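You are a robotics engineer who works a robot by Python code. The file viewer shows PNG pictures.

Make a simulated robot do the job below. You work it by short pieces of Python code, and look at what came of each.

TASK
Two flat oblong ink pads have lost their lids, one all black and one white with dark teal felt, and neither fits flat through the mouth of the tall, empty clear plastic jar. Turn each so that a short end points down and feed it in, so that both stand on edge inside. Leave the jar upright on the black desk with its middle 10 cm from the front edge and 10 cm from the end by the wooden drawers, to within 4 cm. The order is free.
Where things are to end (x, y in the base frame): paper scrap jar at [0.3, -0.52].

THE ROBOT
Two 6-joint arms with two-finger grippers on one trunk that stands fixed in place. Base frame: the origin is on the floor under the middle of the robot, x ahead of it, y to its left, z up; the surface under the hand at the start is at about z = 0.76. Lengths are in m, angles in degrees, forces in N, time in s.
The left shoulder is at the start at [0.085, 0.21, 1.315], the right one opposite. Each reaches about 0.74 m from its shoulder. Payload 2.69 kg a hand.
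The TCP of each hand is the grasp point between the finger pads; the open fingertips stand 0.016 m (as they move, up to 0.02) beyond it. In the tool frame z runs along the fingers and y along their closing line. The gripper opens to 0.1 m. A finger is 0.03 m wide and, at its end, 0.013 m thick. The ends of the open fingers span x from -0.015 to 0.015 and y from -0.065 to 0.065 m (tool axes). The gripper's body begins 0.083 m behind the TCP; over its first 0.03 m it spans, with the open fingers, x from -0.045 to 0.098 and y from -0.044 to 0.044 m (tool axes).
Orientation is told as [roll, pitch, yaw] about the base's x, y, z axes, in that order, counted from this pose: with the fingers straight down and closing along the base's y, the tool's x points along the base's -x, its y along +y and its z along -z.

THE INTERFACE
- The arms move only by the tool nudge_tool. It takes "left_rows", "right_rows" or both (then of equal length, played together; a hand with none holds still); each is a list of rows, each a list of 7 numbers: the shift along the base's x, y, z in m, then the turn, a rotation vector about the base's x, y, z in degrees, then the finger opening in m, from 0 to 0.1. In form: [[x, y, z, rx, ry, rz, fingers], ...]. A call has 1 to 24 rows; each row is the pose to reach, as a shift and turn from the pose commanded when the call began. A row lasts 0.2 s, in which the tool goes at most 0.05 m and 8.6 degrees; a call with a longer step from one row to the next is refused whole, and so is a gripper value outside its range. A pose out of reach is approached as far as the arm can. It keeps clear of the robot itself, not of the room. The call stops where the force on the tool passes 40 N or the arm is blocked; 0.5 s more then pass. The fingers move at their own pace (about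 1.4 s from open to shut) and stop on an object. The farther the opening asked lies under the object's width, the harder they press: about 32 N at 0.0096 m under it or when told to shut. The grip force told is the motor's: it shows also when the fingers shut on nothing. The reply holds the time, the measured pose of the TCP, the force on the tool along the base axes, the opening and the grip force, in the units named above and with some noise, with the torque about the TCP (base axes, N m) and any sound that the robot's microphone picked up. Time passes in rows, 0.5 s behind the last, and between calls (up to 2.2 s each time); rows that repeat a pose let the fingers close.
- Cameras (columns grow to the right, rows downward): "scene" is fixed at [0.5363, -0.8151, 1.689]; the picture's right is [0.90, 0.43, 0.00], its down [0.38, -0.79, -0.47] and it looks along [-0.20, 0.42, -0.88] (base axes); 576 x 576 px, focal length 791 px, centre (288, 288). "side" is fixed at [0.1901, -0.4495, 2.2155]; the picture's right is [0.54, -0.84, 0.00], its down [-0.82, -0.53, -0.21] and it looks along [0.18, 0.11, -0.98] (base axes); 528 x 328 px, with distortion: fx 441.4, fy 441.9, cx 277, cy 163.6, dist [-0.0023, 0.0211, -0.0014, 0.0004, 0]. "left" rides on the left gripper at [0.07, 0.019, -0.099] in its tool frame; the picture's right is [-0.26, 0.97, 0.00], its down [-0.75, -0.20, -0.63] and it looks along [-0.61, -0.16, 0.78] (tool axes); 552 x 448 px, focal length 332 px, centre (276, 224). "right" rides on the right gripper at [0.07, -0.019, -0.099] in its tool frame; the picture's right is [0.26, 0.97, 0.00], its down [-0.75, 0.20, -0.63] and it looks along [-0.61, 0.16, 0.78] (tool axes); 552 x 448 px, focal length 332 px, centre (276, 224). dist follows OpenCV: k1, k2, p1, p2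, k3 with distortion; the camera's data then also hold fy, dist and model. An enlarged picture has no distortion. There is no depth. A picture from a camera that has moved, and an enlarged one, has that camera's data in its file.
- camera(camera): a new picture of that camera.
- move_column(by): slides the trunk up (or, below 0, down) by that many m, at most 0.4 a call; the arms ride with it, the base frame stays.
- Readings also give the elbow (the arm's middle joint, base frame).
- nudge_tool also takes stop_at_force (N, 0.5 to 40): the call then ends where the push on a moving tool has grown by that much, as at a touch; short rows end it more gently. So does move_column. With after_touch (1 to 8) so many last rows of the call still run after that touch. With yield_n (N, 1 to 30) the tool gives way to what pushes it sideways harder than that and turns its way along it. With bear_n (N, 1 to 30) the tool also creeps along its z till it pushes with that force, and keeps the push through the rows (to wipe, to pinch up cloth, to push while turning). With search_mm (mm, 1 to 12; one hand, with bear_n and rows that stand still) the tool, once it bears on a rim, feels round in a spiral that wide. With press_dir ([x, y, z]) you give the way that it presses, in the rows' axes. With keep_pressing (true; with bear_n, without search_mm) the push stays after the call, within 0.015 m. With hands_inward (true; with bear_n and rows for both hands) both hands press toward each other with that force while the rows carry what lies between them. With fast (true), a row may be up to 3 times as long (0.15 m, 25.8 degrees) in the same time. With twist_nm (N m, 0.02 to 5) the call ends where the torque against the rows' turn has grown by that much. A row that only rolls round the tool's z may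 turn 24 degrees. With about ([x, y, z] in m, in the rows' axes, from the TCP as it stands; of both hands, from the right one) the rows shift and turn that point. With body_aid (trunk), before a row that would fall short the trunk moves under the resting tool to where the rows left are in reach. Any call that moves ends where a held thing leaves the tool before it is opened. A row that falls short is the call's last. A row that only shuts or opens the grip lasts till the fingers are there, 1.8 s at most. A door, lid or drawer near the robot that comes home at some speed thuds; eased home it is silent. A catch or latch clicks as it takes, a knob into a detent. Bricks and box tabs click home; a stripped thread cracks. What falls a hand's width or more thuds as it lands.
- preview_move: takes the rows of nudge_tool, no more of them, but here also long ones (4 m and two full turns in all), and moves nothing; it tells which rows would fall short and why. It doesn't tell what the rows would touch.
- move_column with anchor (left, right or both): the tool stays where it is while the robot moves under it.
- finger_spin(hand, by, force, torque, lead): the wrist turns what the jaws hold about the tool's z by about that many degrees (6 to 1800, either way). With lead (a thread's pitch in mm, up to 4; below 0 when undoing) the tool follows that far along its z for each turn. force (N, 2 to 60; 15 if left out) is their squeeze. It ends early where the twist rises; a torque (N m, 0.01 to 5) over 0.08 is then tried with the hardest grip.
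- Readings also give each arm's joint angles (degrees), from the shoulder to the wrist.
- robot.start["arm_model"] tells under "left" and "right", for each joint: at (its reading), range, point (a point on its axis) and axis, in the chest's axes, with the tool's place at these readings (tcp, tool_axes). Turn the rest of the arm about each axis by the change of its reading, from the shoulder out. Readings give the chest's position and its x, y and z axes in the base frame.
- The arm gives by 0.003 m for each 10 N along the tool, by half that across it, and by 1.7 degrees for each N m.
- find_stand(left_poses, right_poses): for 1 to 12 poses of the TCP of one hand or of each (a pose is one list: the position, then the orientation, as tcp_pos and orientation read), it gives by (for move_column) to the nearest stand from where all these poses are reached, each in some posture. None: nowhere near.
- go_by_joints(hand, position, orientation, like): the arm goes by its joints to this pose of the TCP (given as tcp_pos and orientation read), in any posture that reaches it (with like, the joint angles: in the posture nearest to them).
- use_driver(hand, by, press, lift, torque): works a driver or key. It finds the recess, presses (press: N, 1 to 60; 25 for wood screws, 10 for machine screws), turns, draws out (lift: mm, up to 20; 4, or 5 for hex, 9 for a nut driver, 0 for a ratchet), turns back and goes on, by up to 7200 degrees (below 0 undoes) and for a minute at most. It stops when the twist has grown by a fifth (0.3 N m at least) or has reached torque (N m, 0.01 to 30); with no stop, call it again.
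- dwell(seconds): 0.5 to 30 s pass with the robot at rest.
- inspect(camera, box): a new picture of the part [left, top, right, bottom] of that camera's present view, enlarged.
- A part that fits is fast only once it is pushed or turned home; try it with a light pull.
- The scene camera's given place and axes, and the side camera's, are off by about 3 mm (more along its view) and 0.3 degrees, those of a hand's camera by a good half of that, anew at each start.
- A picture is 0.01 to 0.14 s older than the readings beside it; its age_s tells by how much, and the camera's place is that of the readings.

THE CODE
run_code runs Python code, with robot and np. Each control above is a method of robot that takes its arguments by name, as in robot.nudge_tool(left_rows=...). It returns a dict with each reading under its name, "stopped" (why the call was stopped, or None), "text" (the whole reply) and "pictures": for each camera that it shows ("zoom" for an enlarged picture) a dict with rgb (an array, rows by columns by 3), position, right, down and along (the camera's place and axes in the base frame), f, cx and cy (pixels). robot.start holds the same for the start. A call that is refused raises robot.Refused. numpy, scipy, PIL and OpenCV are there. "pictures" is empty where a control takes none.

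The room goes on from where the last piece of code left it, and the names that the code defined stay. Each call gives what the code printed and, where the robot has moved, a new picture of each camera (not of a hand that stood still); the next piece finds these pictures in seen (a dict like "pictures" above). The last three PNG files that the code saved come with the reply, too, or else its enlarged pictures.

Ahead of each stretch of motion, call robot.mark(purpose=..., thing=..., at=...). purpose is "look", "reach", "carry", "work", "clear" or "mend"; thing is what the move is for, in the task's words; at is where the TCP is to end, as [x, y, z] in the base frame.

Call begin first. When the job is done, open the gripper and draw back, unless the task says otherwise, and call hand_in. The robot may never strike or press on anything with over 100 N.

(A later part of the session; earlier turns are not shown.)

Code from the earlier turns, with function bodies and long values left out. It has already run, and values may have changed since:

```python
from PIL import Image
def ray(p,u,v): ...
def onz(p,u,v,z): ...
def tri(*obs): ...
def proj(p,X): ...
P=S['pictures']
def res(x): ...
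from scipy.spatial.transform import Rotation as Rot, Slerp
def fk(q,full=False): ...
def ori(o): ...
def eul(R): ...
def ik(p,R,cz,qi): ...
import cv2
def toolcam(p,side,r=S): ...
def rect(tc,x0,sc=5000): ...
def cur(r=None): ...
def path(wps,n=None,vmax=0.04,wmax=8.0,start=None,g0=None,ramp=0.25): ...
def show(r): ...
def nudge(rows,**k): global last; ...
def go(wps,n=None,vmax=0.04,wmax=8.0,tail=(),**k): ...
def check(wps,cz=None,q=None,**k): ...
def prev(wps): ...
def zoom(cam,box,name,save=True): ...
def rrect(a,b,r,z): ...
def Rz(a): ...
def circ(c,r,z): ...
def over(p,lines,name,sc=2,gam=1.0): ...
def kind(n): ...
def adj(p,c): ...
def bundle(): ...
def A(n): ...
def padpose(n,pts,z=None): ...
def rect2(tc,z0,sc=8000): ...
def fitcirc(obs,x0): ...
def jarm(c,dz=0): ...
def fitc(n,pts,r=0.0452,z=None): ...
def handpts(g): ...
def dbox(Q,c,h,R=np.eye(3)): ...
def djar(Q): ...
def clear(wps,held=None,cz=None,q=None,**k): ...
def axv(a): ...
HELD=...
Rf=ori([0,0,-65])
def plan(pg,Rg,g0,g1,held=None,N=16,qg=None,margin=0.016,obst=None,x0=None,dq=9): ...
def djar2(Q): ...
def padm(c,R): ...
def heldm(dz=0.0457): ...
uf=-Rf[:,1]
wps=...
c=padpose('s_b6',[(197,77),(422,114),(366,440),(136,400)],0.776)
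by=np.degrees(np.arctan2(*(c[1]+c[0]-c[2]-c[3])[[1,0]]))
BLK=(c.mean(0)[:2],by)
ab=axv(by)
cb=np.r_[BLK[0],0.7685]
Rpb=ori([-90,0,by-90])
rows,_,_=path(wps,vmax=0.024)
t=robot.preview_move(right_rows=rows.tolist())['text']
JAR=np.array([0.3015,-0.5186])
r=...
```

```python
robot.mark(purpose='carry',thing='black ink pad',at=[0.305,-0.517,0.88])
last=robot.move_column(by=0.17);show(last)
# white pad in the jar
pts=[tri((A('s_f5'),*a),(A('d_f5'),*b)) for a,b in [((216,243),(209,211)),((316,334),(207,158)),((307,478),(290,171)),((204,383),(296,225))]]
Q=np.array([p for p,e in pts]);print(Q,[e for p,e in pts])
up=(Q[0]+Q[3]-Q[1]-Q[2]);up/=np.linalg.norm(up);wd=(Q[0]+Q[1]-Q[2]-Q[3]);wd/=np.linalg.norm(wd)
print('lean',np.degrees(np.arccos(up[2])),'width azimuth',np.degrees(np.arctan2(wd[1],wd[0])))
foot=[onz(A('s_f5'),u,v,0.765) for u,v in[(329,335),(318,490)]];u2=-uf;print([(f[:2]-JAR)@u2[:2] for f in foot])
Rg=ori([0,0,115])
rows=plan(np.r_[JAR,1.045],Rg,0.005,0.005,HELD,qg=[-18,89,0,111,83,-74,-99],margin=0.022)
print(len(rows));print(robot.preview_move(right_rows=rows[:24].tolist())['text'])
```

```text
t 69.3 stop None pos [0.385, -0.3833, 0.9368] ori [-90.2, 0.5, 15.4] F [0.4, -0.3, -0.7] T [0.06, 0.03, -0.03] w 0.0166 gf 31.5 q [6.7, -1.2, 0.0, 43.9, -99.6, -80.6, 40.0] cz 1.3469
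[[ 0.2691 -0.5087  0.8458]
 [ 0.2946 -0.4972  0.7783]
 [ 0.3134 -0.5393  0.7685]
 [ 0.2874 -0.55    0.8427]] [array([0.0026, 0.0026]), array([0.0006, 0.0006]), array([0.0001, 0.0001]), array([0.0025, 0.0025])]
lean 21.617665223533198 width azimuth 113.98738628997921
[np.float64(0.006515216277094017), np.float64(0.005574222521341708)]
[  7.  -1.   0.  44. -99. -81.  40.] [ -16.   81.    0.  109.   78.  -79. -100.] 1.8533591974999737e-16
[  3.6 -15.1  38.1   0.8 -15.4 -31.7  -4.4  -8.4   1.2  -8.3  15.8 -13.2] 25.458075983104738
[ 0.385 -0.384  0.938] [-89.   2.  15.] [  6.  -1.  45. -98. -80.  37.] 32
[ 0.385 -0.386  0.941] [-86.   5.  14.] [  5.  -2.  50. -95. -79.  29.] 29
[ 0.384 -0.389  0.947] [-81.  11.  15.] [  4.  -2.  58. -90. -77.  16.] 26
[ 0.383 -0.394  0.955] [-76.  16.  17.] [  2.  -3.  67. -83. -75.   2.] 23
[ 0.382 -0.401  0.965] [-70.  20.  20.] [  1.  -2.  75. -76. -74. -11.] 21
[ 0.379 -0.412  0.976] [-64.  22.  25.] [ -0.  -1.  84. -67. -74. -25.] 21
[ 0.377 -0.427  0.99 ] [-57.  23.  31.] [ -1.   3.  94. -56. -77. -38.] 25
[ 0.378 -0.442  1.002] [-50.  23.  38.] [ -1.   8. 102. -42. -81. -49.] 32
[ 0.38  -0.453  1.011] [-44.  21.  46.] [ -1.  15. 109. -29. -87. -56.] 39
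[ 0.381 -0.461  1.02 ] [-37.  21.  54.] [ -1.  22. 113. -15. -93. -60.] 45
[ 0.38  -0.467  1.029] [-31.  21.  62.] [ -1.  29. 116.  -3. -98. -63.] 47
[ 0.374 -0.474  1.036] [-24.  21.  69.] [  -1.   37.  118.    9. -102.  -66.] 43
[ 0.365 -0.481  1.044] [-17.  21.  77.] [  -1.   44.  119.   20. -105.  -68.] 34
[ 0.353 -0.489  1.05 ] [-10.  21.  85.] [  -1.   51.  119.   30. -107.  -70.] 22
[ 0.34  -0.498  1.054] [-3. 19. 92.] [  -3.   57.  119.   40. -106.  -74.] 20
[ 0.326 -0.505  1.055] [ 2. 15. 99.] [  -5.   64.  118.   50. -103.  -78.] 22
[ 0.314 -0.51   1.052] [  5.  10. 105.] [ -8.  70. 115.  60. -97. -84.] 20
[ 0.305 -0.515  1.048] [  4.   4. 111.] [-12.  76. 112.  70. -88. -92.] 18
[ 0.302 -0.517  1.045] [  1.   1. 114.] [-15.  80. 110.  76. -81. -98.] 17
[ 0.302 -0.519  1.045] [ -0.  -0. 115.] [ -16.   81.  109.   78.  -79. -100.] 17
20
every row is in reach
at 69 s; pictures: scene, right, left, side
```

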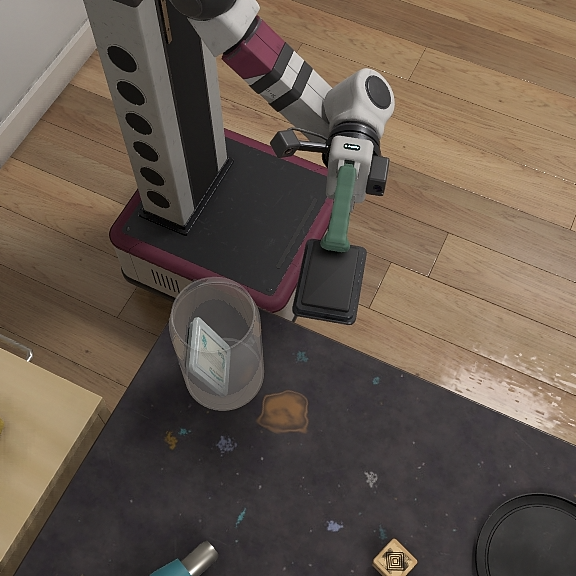

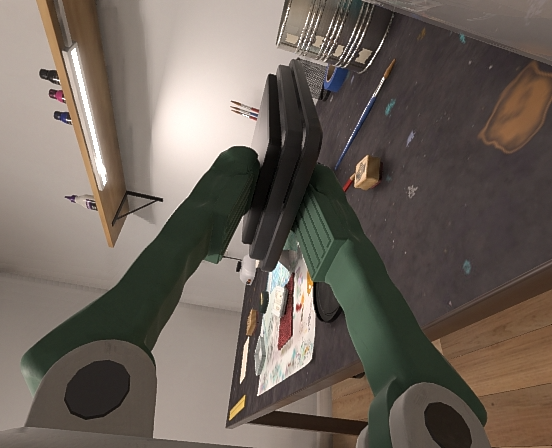

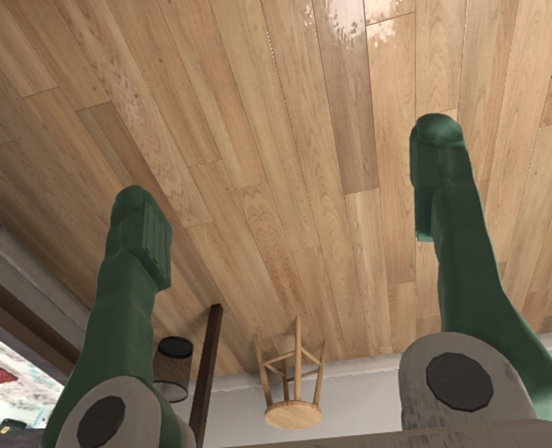

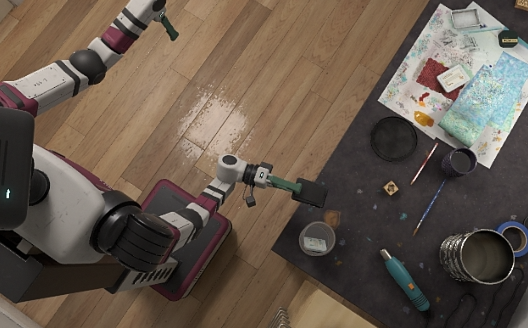

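```python
r=nudge(rows)
zoom('right',[170,0,390,180],'r_g1',False);zoom('scene',[135,205,295,415],'s_g1',False)
over(A('r_g1'),jarm(JAR)[:2]+heldm(),'a',gam=0.8);over(A('s_g1'),jarm(JAR)[:2]+heldm(),'b',gam=0.8)
```

```text
t 73.6 stop None pos [0.3, -0.5176, 1.0462] ori [0.1, 0.3, 114.7] F [-0.2, 0.6, -0.4] T [0.0, 0.0, 0.01] w 0.0166 gf 31.5 q [-16.1, 82.1, 0.0, 110.1, 77.5, -78.1, -99.2] cz 1.3479
  > right joints allow a turn about the tool's z of: [270.0, -70.0]
at 74 s; pictures: scene, right, side, a.png, b.png
```

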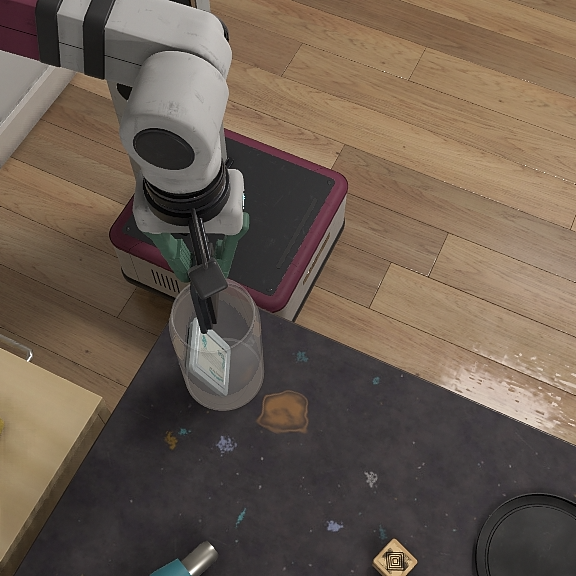

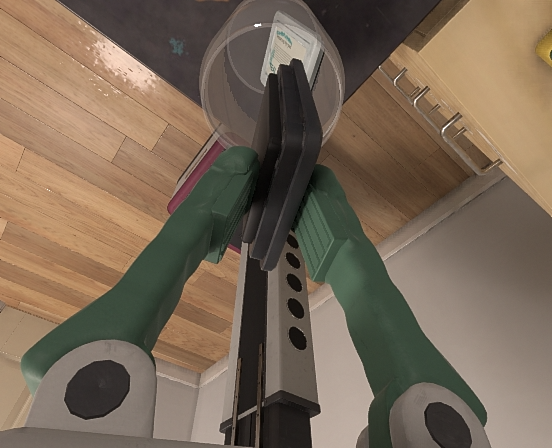

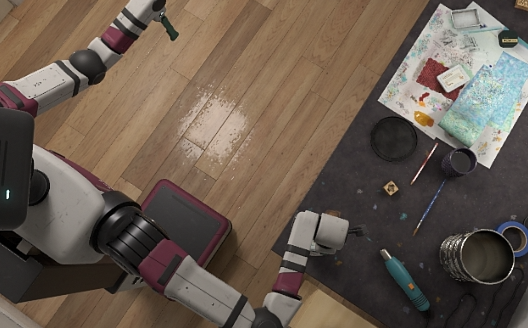

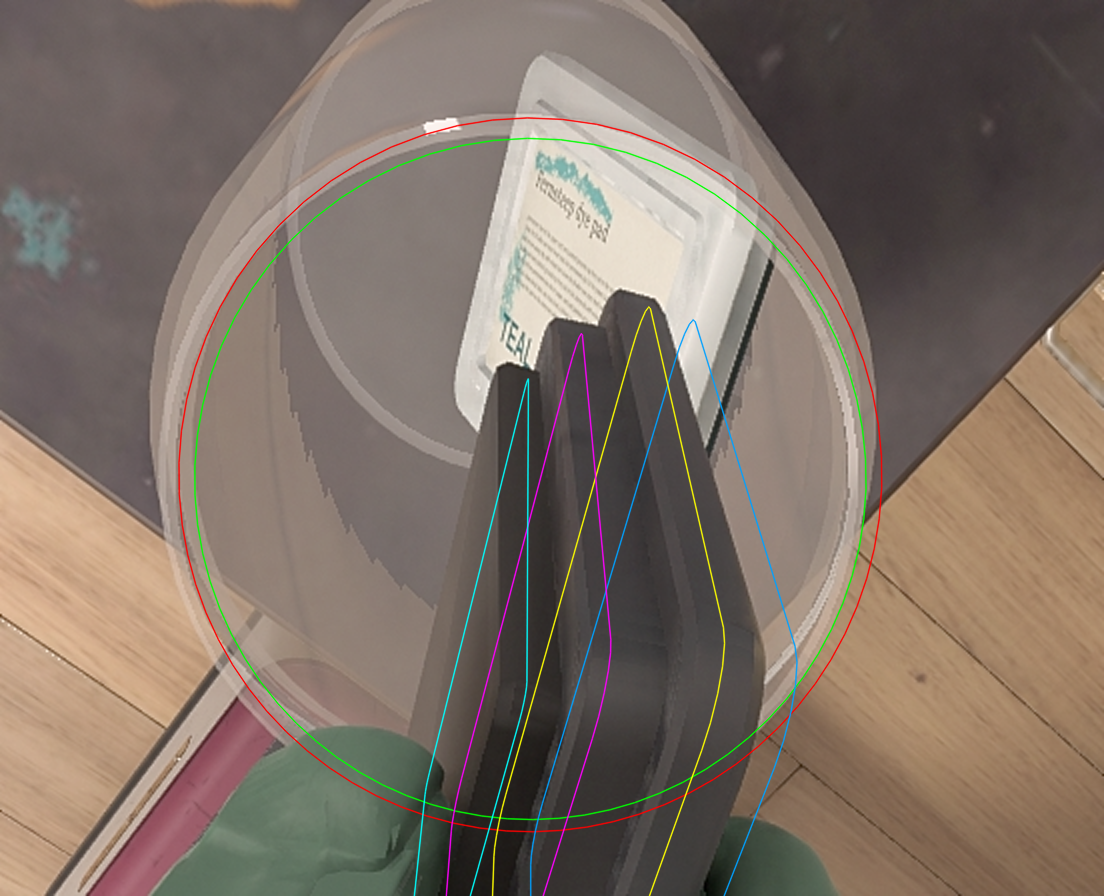

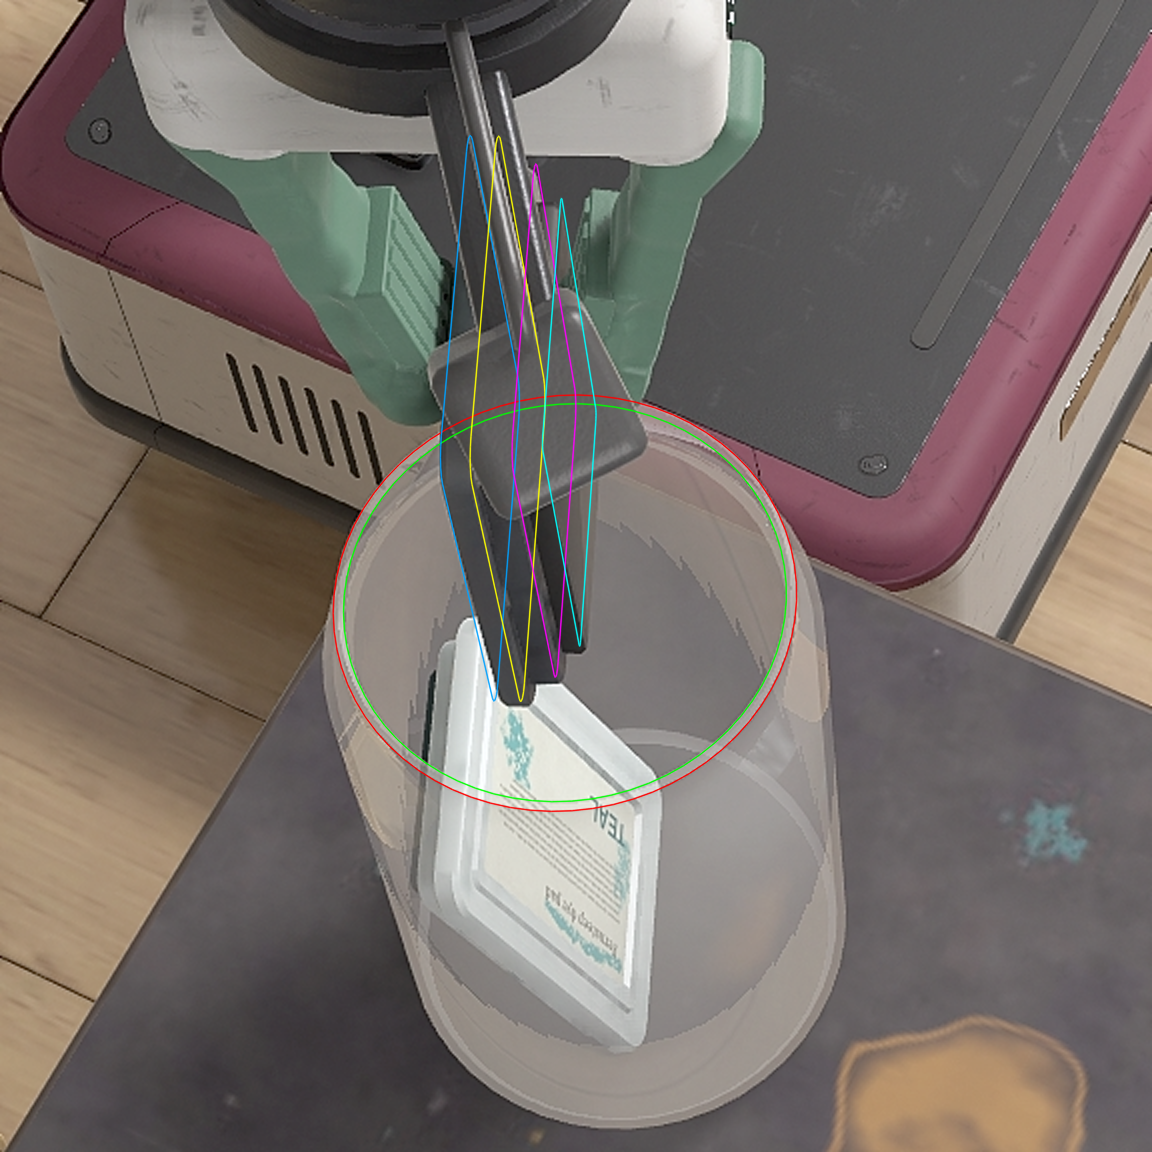

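```python
def feedpose(z,tilt,off):
    R=Rot.from_rotvec(np.cross([0,0,-1],u2)*tilt,degrees=True).as_matrix()@ori([0,0,114.5])
    return np.r_[JAR,0.933]+off*u2+(0.933-z)*R[:,2],R
rows,_,_=path([feedpose(1.0,0.3,0.001)+(0.005,),feedpose(0.897,1.8,0.0015)+(0.005,)],vmax=0.018)
t=robot.preview_move(right_rows=rows.tolist())['text'];print(t)
if t.startswith('every'):
    r=nudge(rows)
    zoom('scene',[145,265,295,415],'s_g2',False);over(A('s_g2'),jarm(JAR)[:2],'b')
    zoom('right',[150,0,420,220],'r_g2',False);over(A('r_g2'),[],'a',gam=0.8)
    print((cur()[0][:2]-JAR)@u2[:2])
```

```text
every row is in reach
t 76.1 stop None pos [0.3046, -0.5174, 0.8966] ori [-1.8, -0.2, 114.8] F [0.0, -0.7, -1.2] T [0.01, -0.03, -0.01] w 0.0166 gf 31.3 q [-4.8, 47.5, 0.0, 85.3, 48.9, -80.8, -119.8] cz 1.3478
  > right joints allow a turn about the tool's z of: [290.0, -50.0]
0.0033166960539024377
at 76 s; pictures: scene, right, side, b.png, a.png
```

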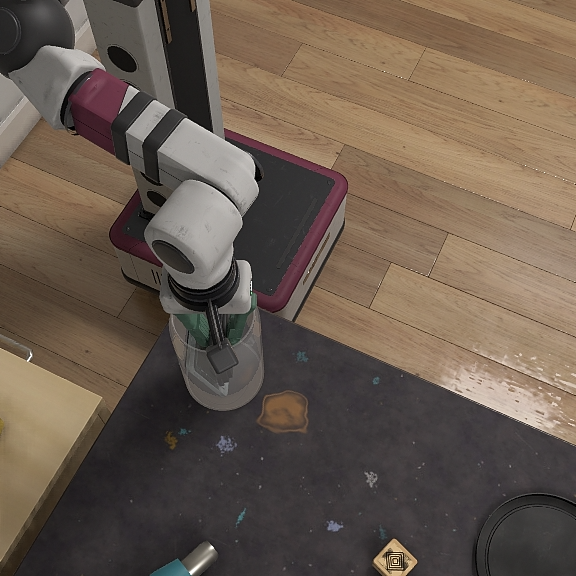

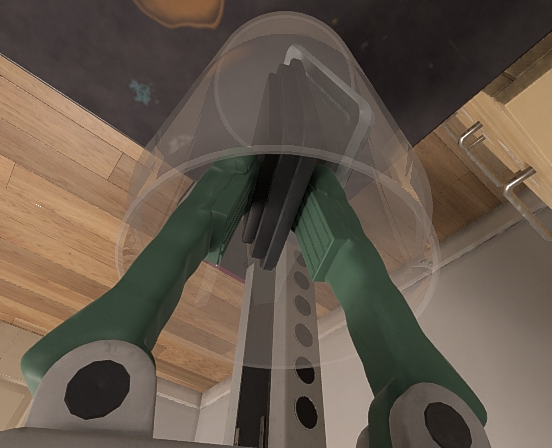

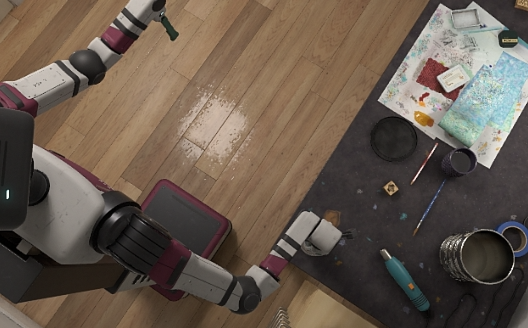

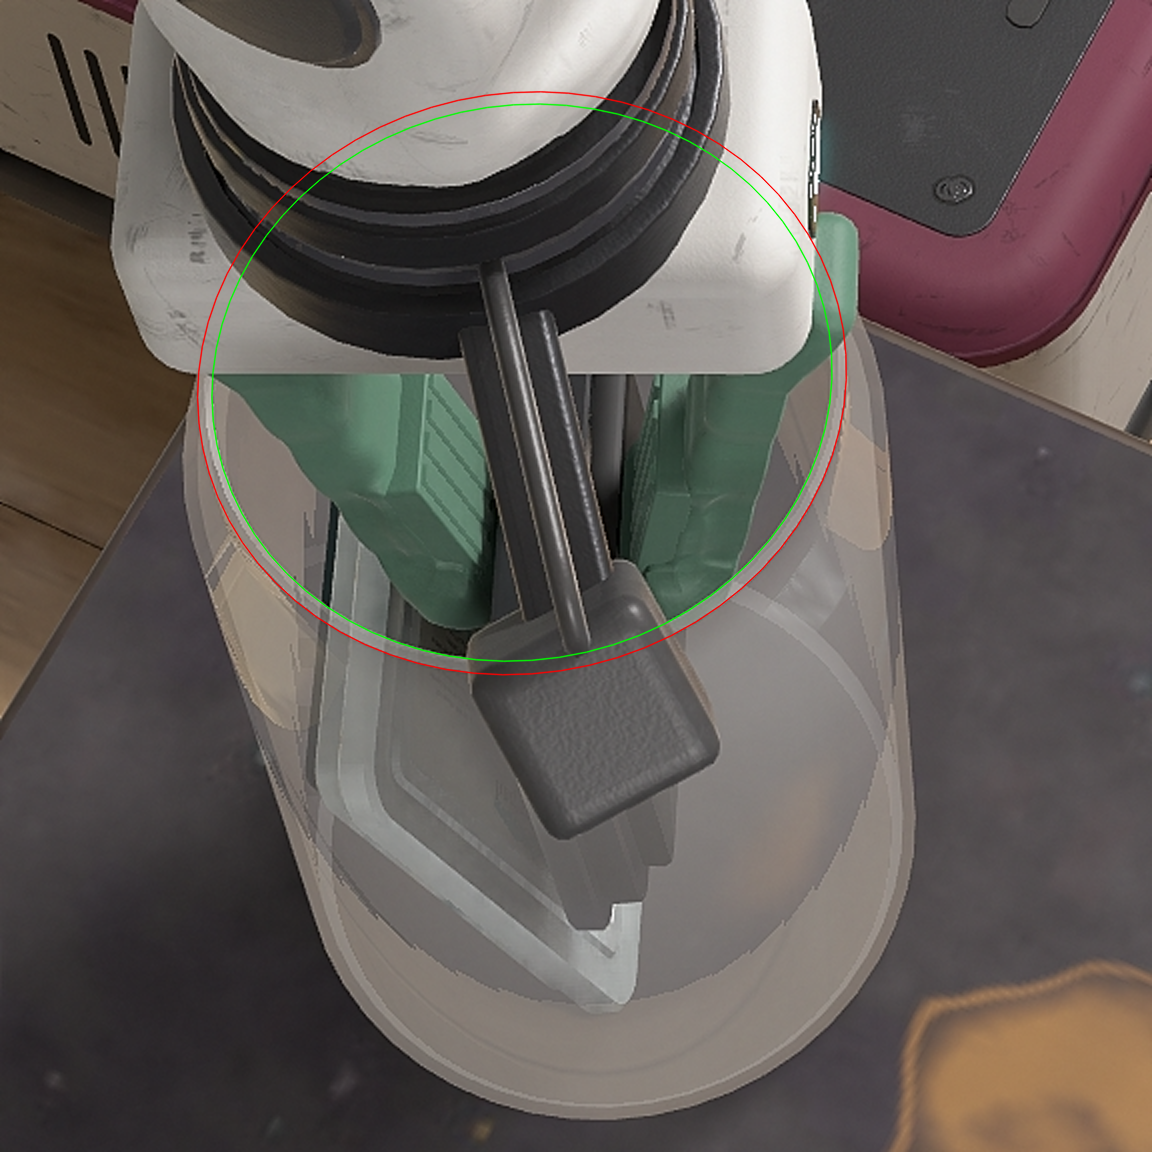

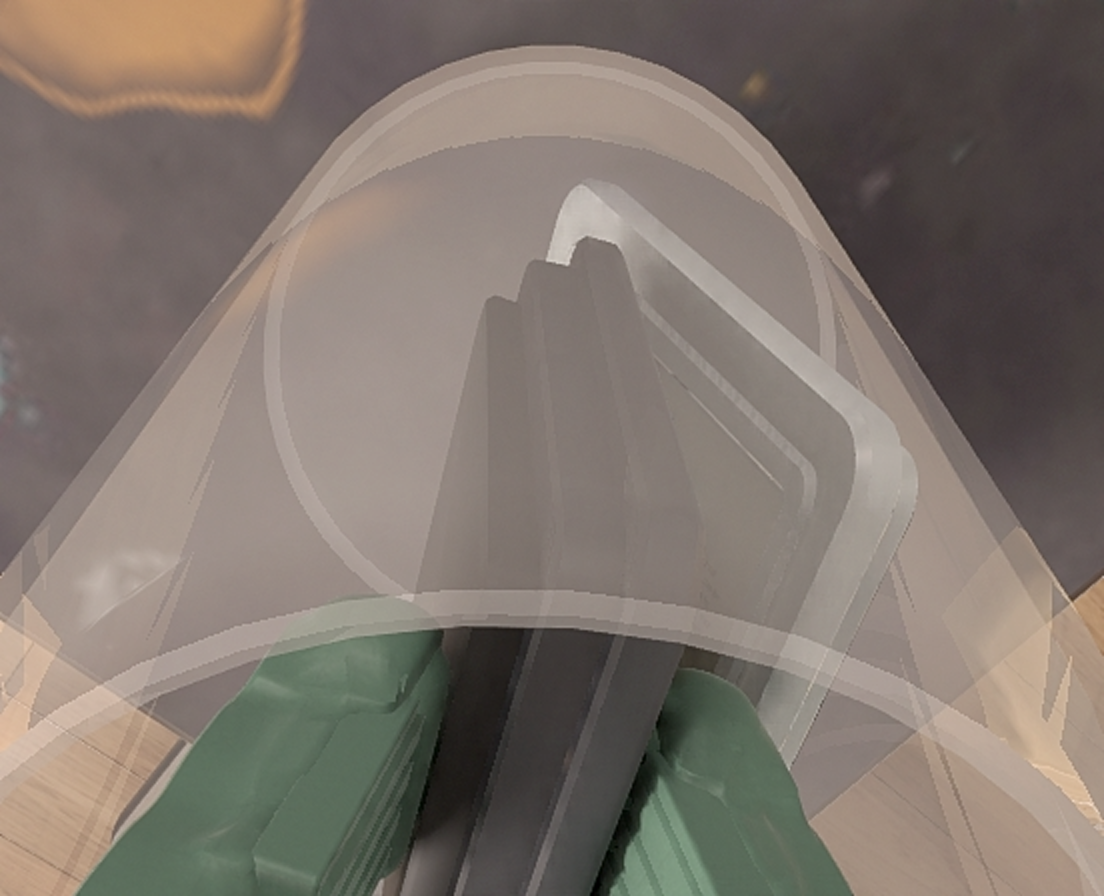

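```python
w=np.cross([0,0,-1],u2)
rows=np.array([np.r_[du*u2+[0,0,dz],w*a,0.005] for du,dz,a in [(0,-0.006,0),(0,-0.013,0),(-0.0003,-0.017,-0.2),(-0.0016,-0.018,-1.1),(-0.0026,-0.018,-1.8)]])
r=nudge(rows,stop_at_force=2.5)
zoom('scene',[145,265,295,415],'s_g3',False);over(A('s_g3'),jarm(JAR)[:2],'b')
zoom('right',[150,0,420,220],'r_g3',False);over(A('r_g3'),[],'a',gam=0.8)
print((cur()[0][:2]-JAR)@u2[:2])
```

```text
t 77.6 stop None pos [0.303, -0.5195, 0.8779] ori [-0.2, -0.3, 114.8] F [0.4, -0.8, -0.1] T [0.04, -0.02, -0.02] w 0.0166 gf 31.6 q [-2.6, 44.5, 0.0, 80.2, 45.5, -80.5, -122.6] cz 1.3479
  > right joints allow a turn about the tool's z of: [290.0, -50.0]
0.0009791052449883418
at 78 s; pictures: scene, right, side, b.png, a.png
```

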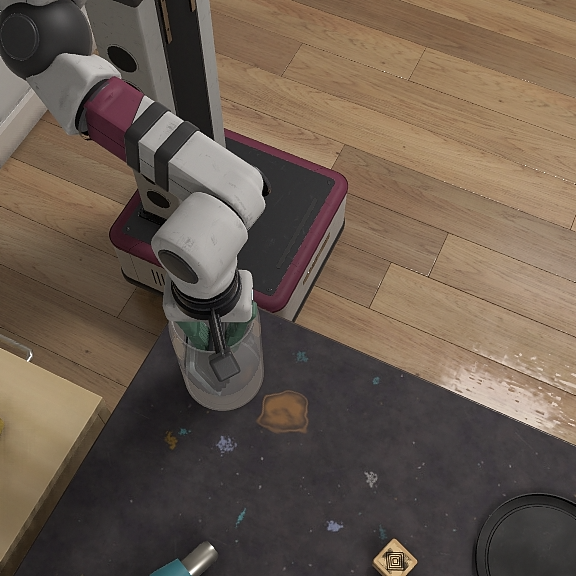

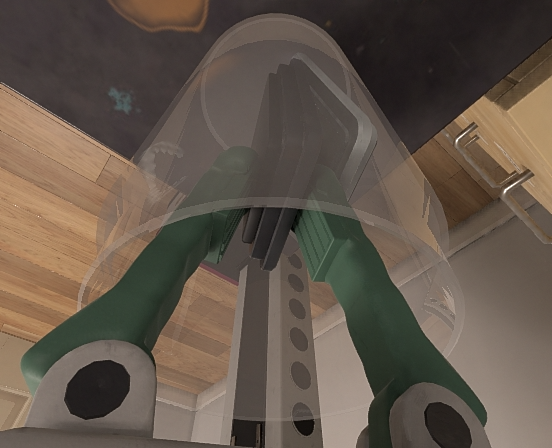

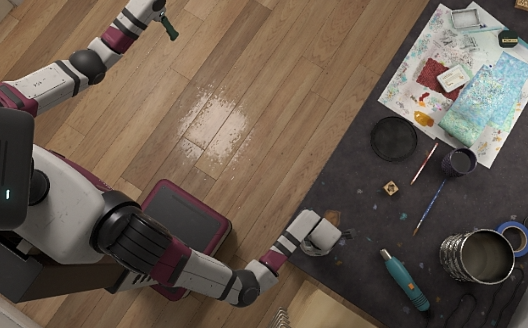

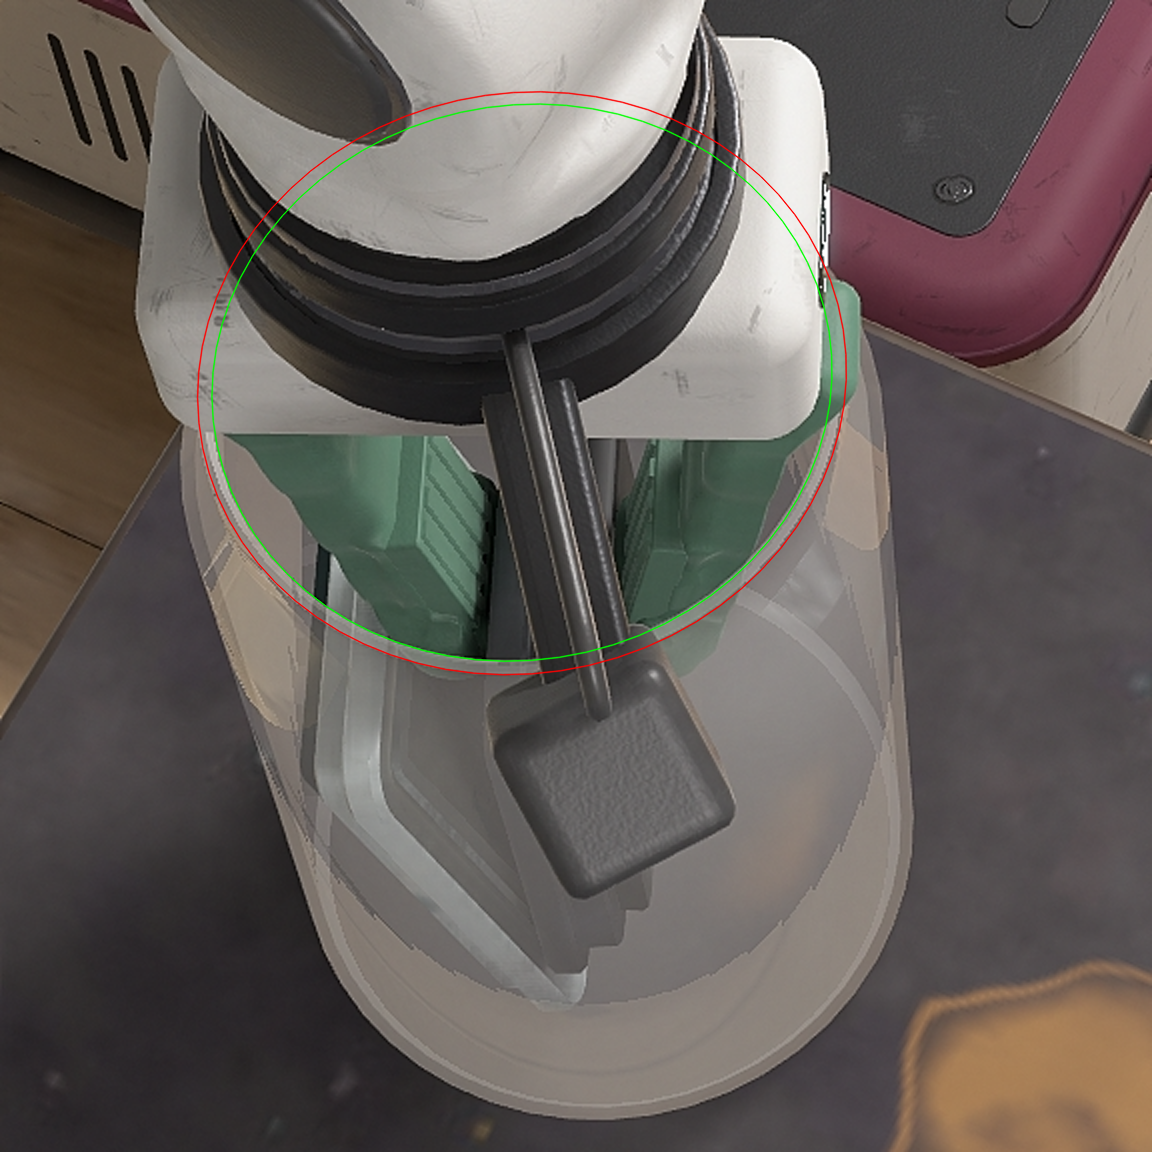

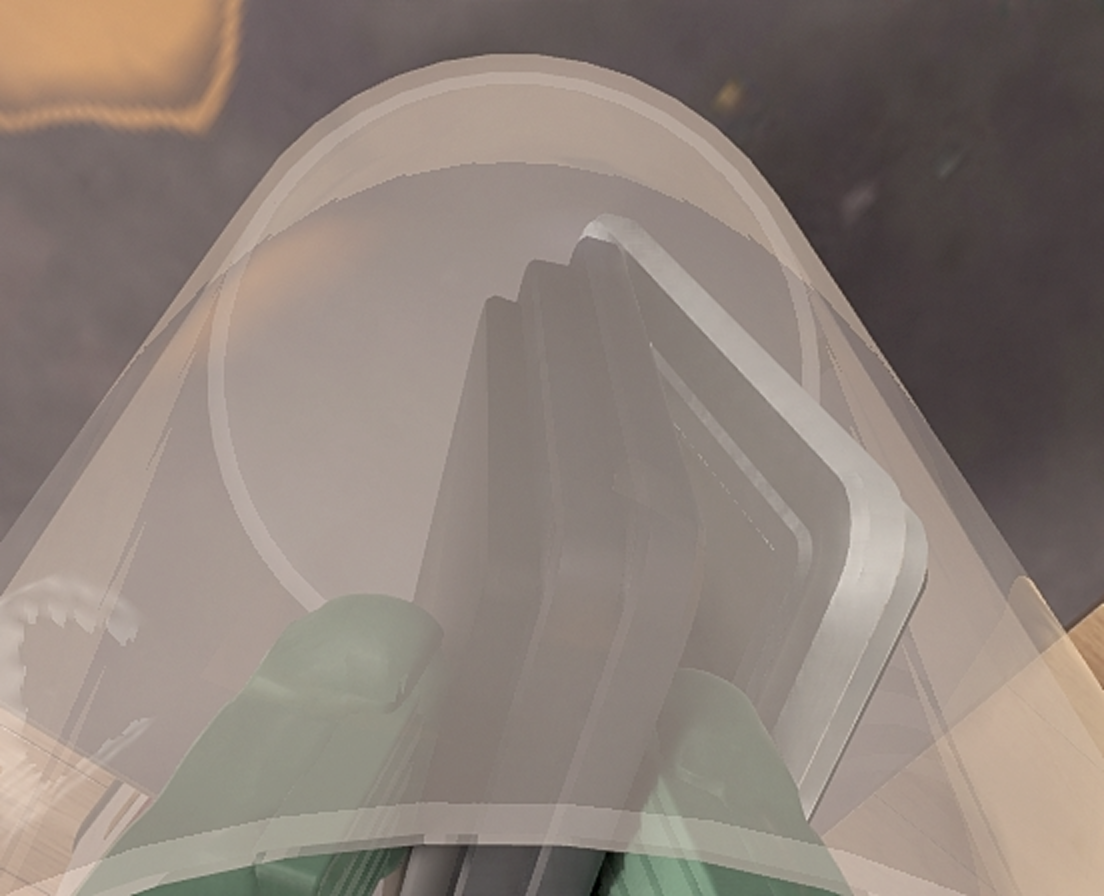

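```python
robot.mark(purpose='clear',thing='black ink pad',at=[0.33,-0.46,1.06])
r=nudge(np.array([[0,0,0,0,0,0,0.022]]))
zoom('scene',[145,265,295,415],'s_g4',False);over(A('s_g4'),jarm(JAR)[:2],'b')
```

```text
t 78.5 stop None pos [0.303, -0.5196, 0.8777] ori [-0.2, -0.3, 114.8] F [0.1, 0.0, 0.3] T [0.01, 0.03, -0.03] w 0.0219 gf 0.0 q [-2.5, 44.4, 0.0, 80.0, 45.4, -80.5, -122.6] cz 1.3479
  > right joints allow a turn about the tool's z of: [290.0, -50.0]
at 79 s; pictures: scene, right, side, b.png
```

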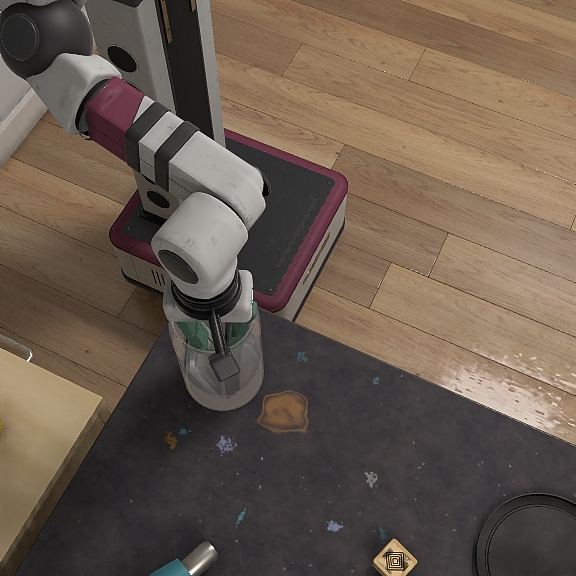

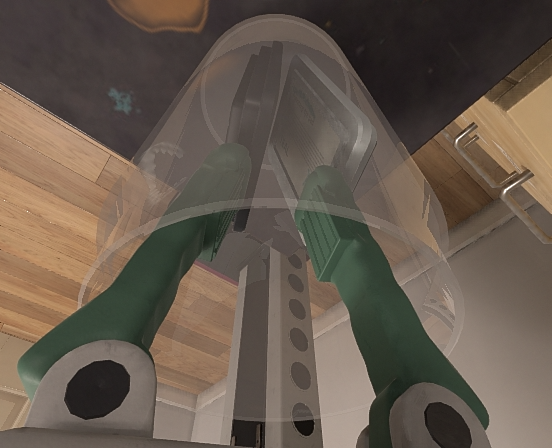

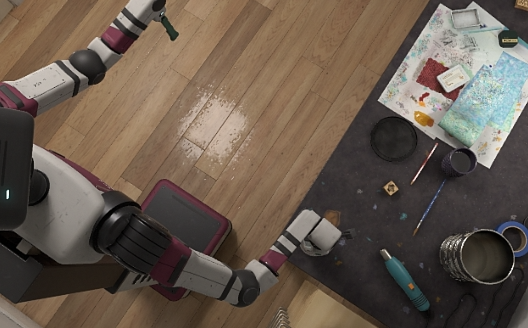

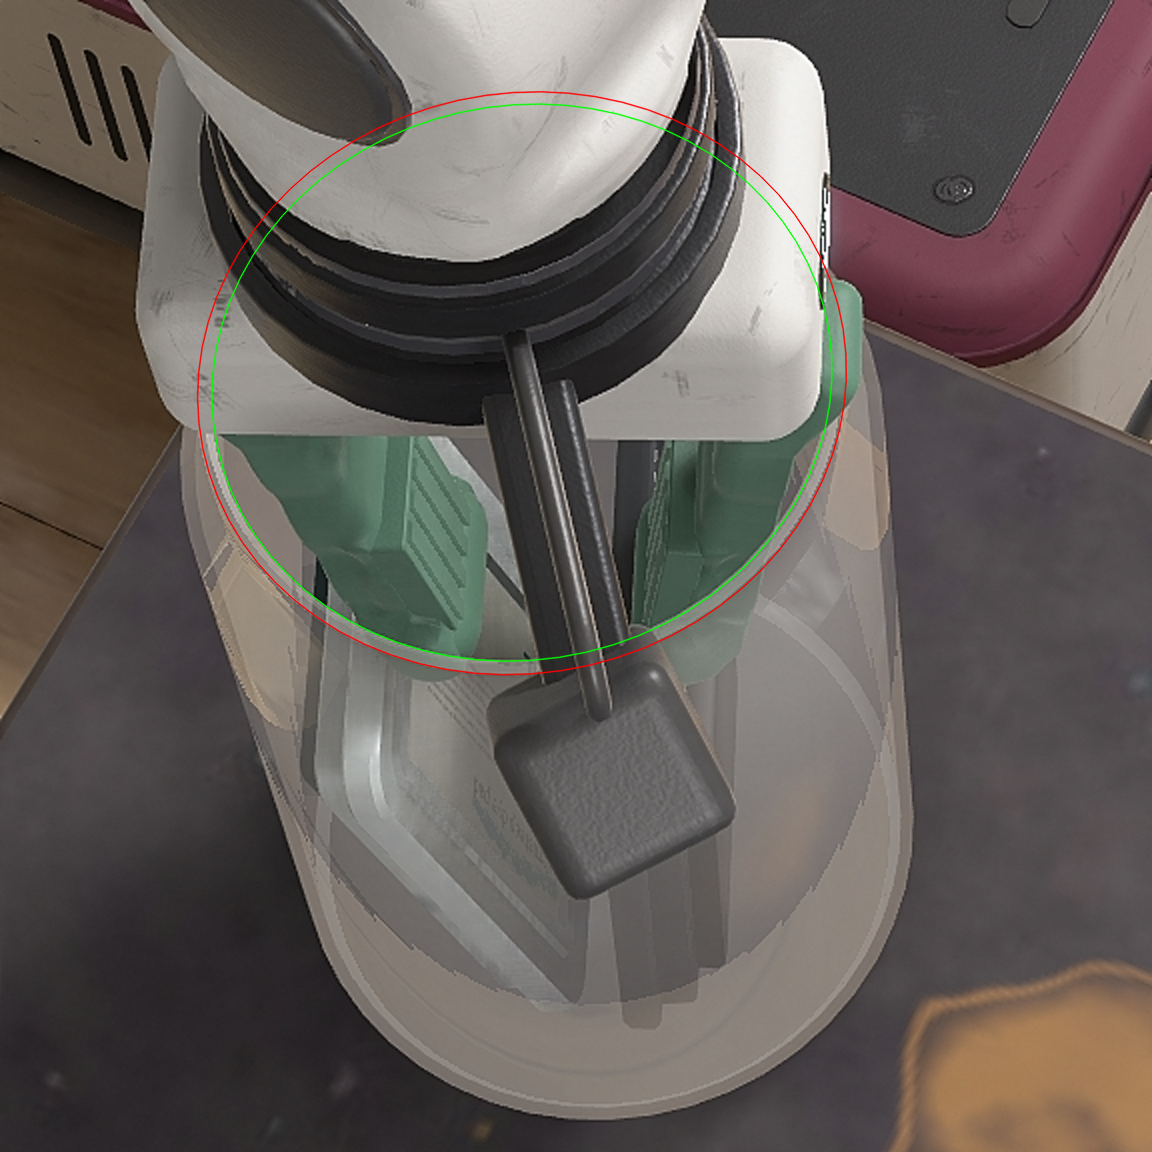

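```python
PADS={}
p0,R0=cur()
wps=[(np.r_[JAR,0.935],R0,0.022),(np.r_[JAR,0.972],R0,0.022),([0.315,-0.485,1.02],R0,0.06),([0.35,-0.42,1.04],R0,0.1)]
rows,q=clear(wps,vmax=0.022)
t=robot.preview_move(right_rows=rows.tolist())['text'];print(t)
if t.startswith('every'):
    robot.mark(purpose='clear',thing='clear plastic jar',at=[0.35,-0.42,1.04])
    r=nudge(rows)
```

```text
[ 0.303 -0.519  0.883] [ -0.  -0. 115.] 0.022 [  -3.   45.   81.   46.  -81. -122.] 0.0 [103.   5.]
[ 0.302 -0.519  0.897] [ -0.  -0. 115.] 0.022 [  -4.   47.   85.   48.  -83. -120.] 0.0 [117.   8.]
[ 0.302 -0.519  0.921] [ -0.  -0. 115.] 0.022 [  -6.   51.   90.   51.  -85. -116.] 0.0 [141.  13.]
[ 0.302 -0.519  0.945] [ -0.  -0. 115.] 0.022 [  -8.   56.   95.   56.  -86. -113.] 0.0 [166.  15.]
[ 0.302 -0.519  0.969] [ -0.  -0. 115.] 0.022 [  -9.   61.  100.   60.  -86. -109.] 0.0 [190.  26.]
[ 0.304 -0.512  0.992] [ -0.  -0. 115.] 0.035 [ -10.   65.  104.   64.  -86. -105.] 0.0 [211.  39.]
[ 0.31  -0.496  1.012] [ -0.  -0. 115.] 0.051 [ -10.   67.  109.   66.  -88. -100.] 0.0 [231.  58.]
[ 0.318 -0.479  1.024] [ -0.  -0. 115.] 0.065 [ -8.  67. 113.  66. -91. -96.] 0.0 [244.  70.]
[ 0.327 -0.46   1.032] [ -0.  -0. 115.] 0.077 [ -5.  65. 116.  65. -96. -93.] 0.0 [253.  80.]
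[ 0.339 -0.439  1.038] [ -0.  -0. 115.] 0.09 [  -1.   60.  118.   63. -102.  -90.] 0.0 [261.  87.]
[ 0.347 -0.425  1.04 ] [ -0.  -0. 115.] 0.097 [   2.   56.  119.   61. -107.  -89.] 0.0 [264.  91.]
[ 0.35 -0.42  1.04] [ -0.  -0. 115.] 0.1 [   3.   55.  119.   60. -108.  -89.] 0.0 [264.  92.]
every row is in reach
t 81.4 stop None pos [0.35, -0.4196, 1.0401] ori [0.0, -0.2, 114.8] F [0.3, -0.7, -0.3] T [0.0, 0.01, 0.03] w 0.0994 gf 0.1 q [2.7, 55.1, 0.0, 119.4, 60.1, -108.6, -88.7] cz 1.3479
  > right joints allow a turn about the tool's z of: [260.0, -80.0]
at 81 s; pictures: scene, right, side
```

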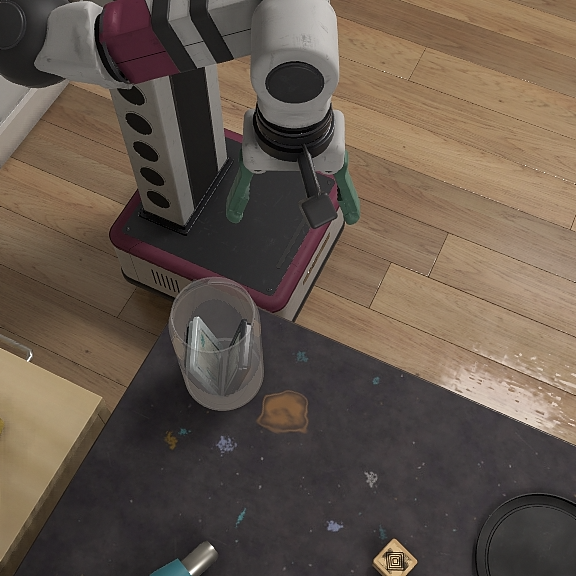

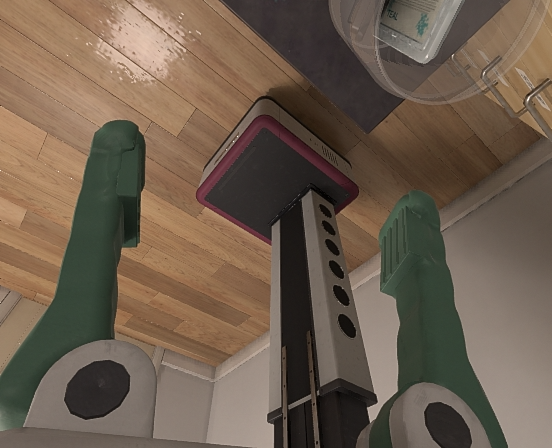

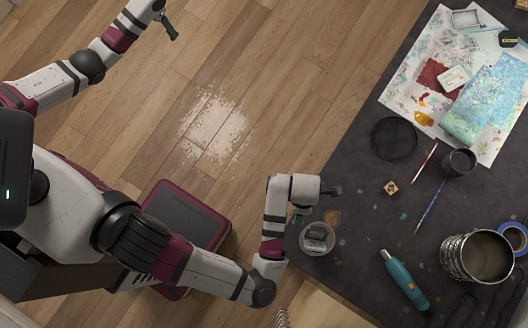

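```python
zoom('scene',[145,265,295,415],'s_e',False);over(A('s_e'),jarm(JAR)[:1],'a',gam=0.85)
zoom('side',[290,212,345,267],'d_e',False);over(A('d_e'),jarm(JAR)[:1],'b',gam=0.85)
d=np.abs(seen['side']['rgb'].astype(int)-P['side']['rgb'].astype(int)).max(2)
Image.fromarray(cv2.resize(np.clip(d*3,0,255).astype(np.uint8),None,fx=2,fy=2)).save('c.png')
```

```text
at 81 s; pictures: a.png, b.png, c.png
```

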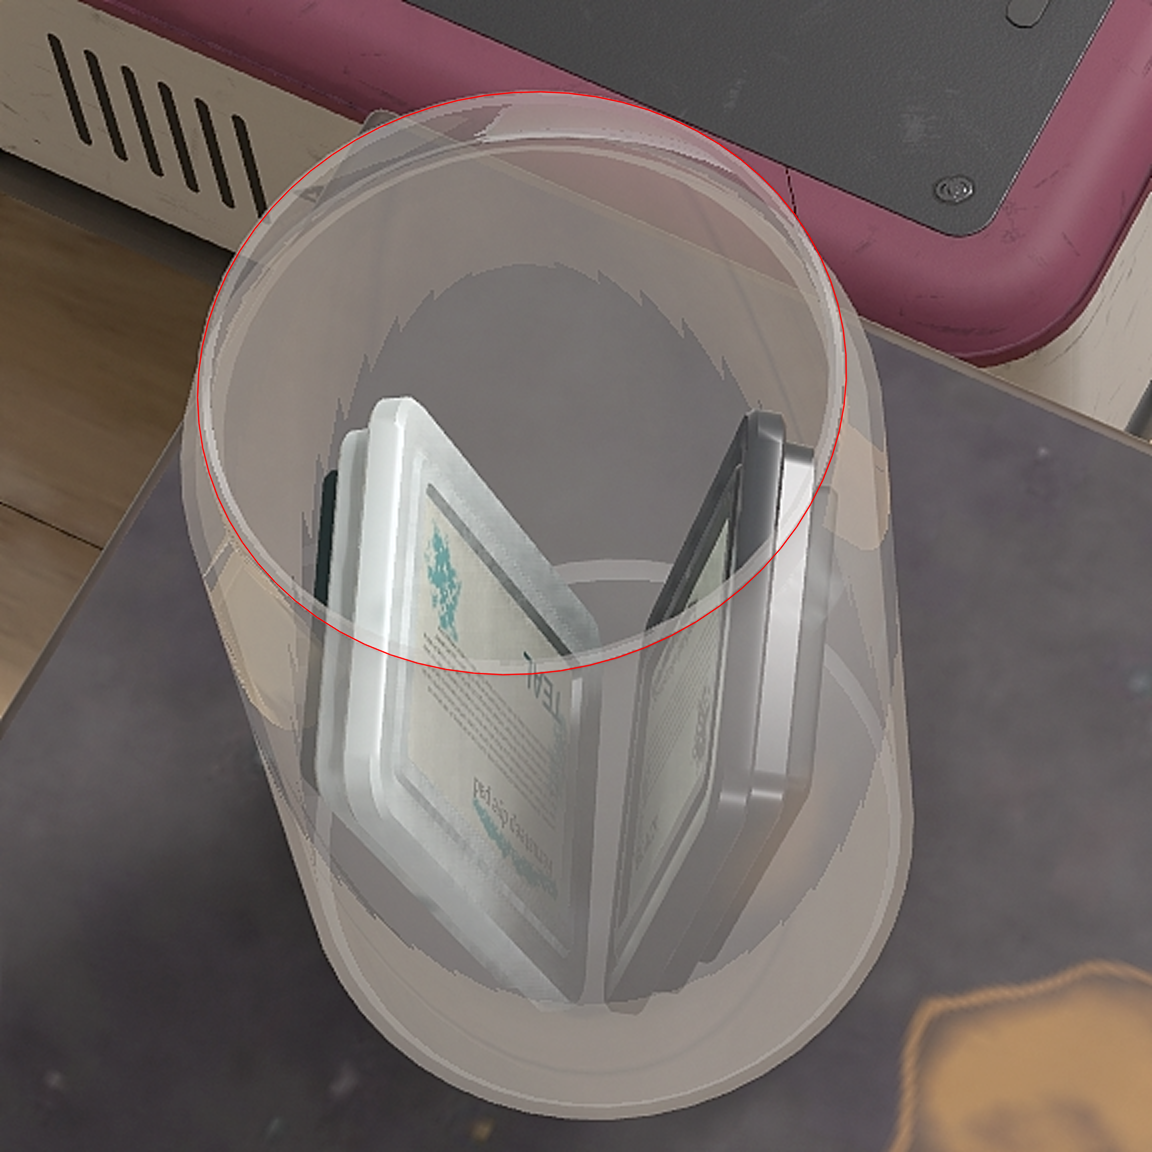

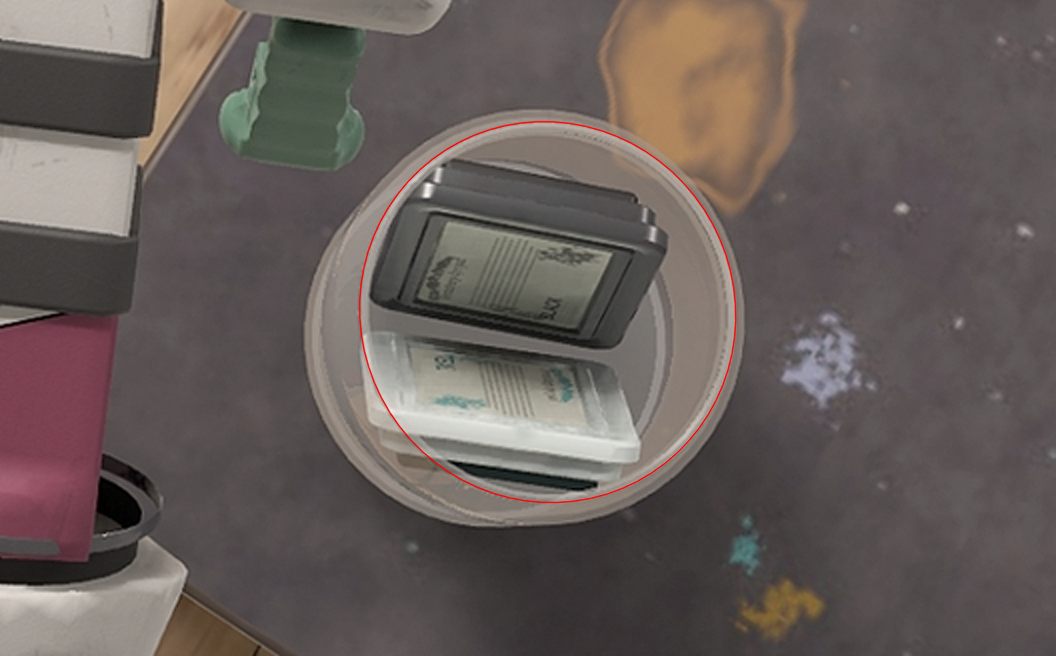

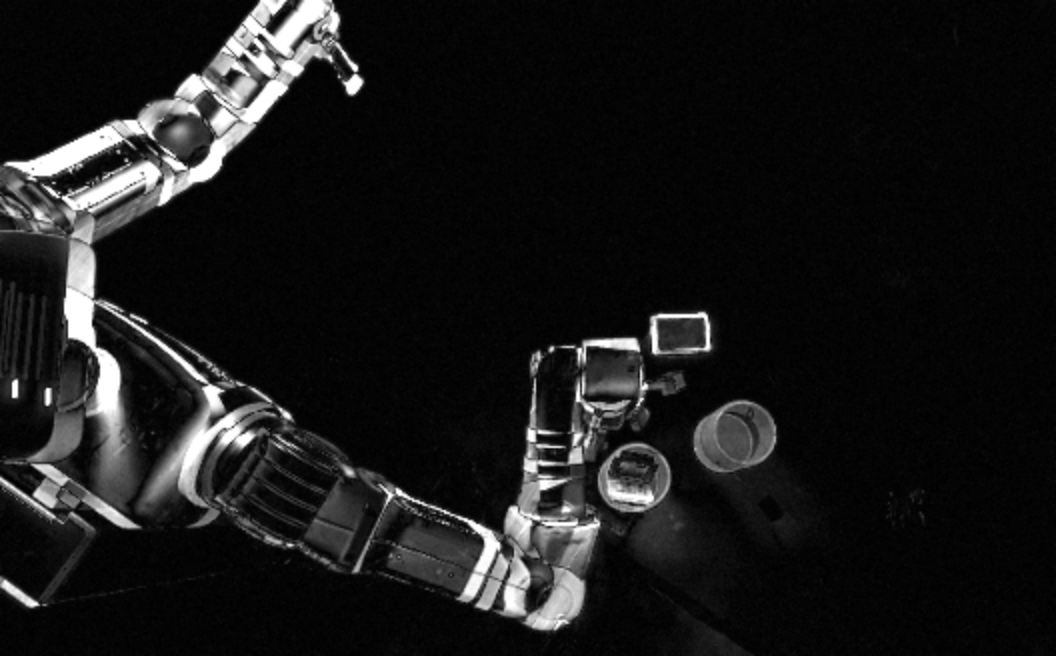

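Request:
hand_in()

```text
Handed in.
```

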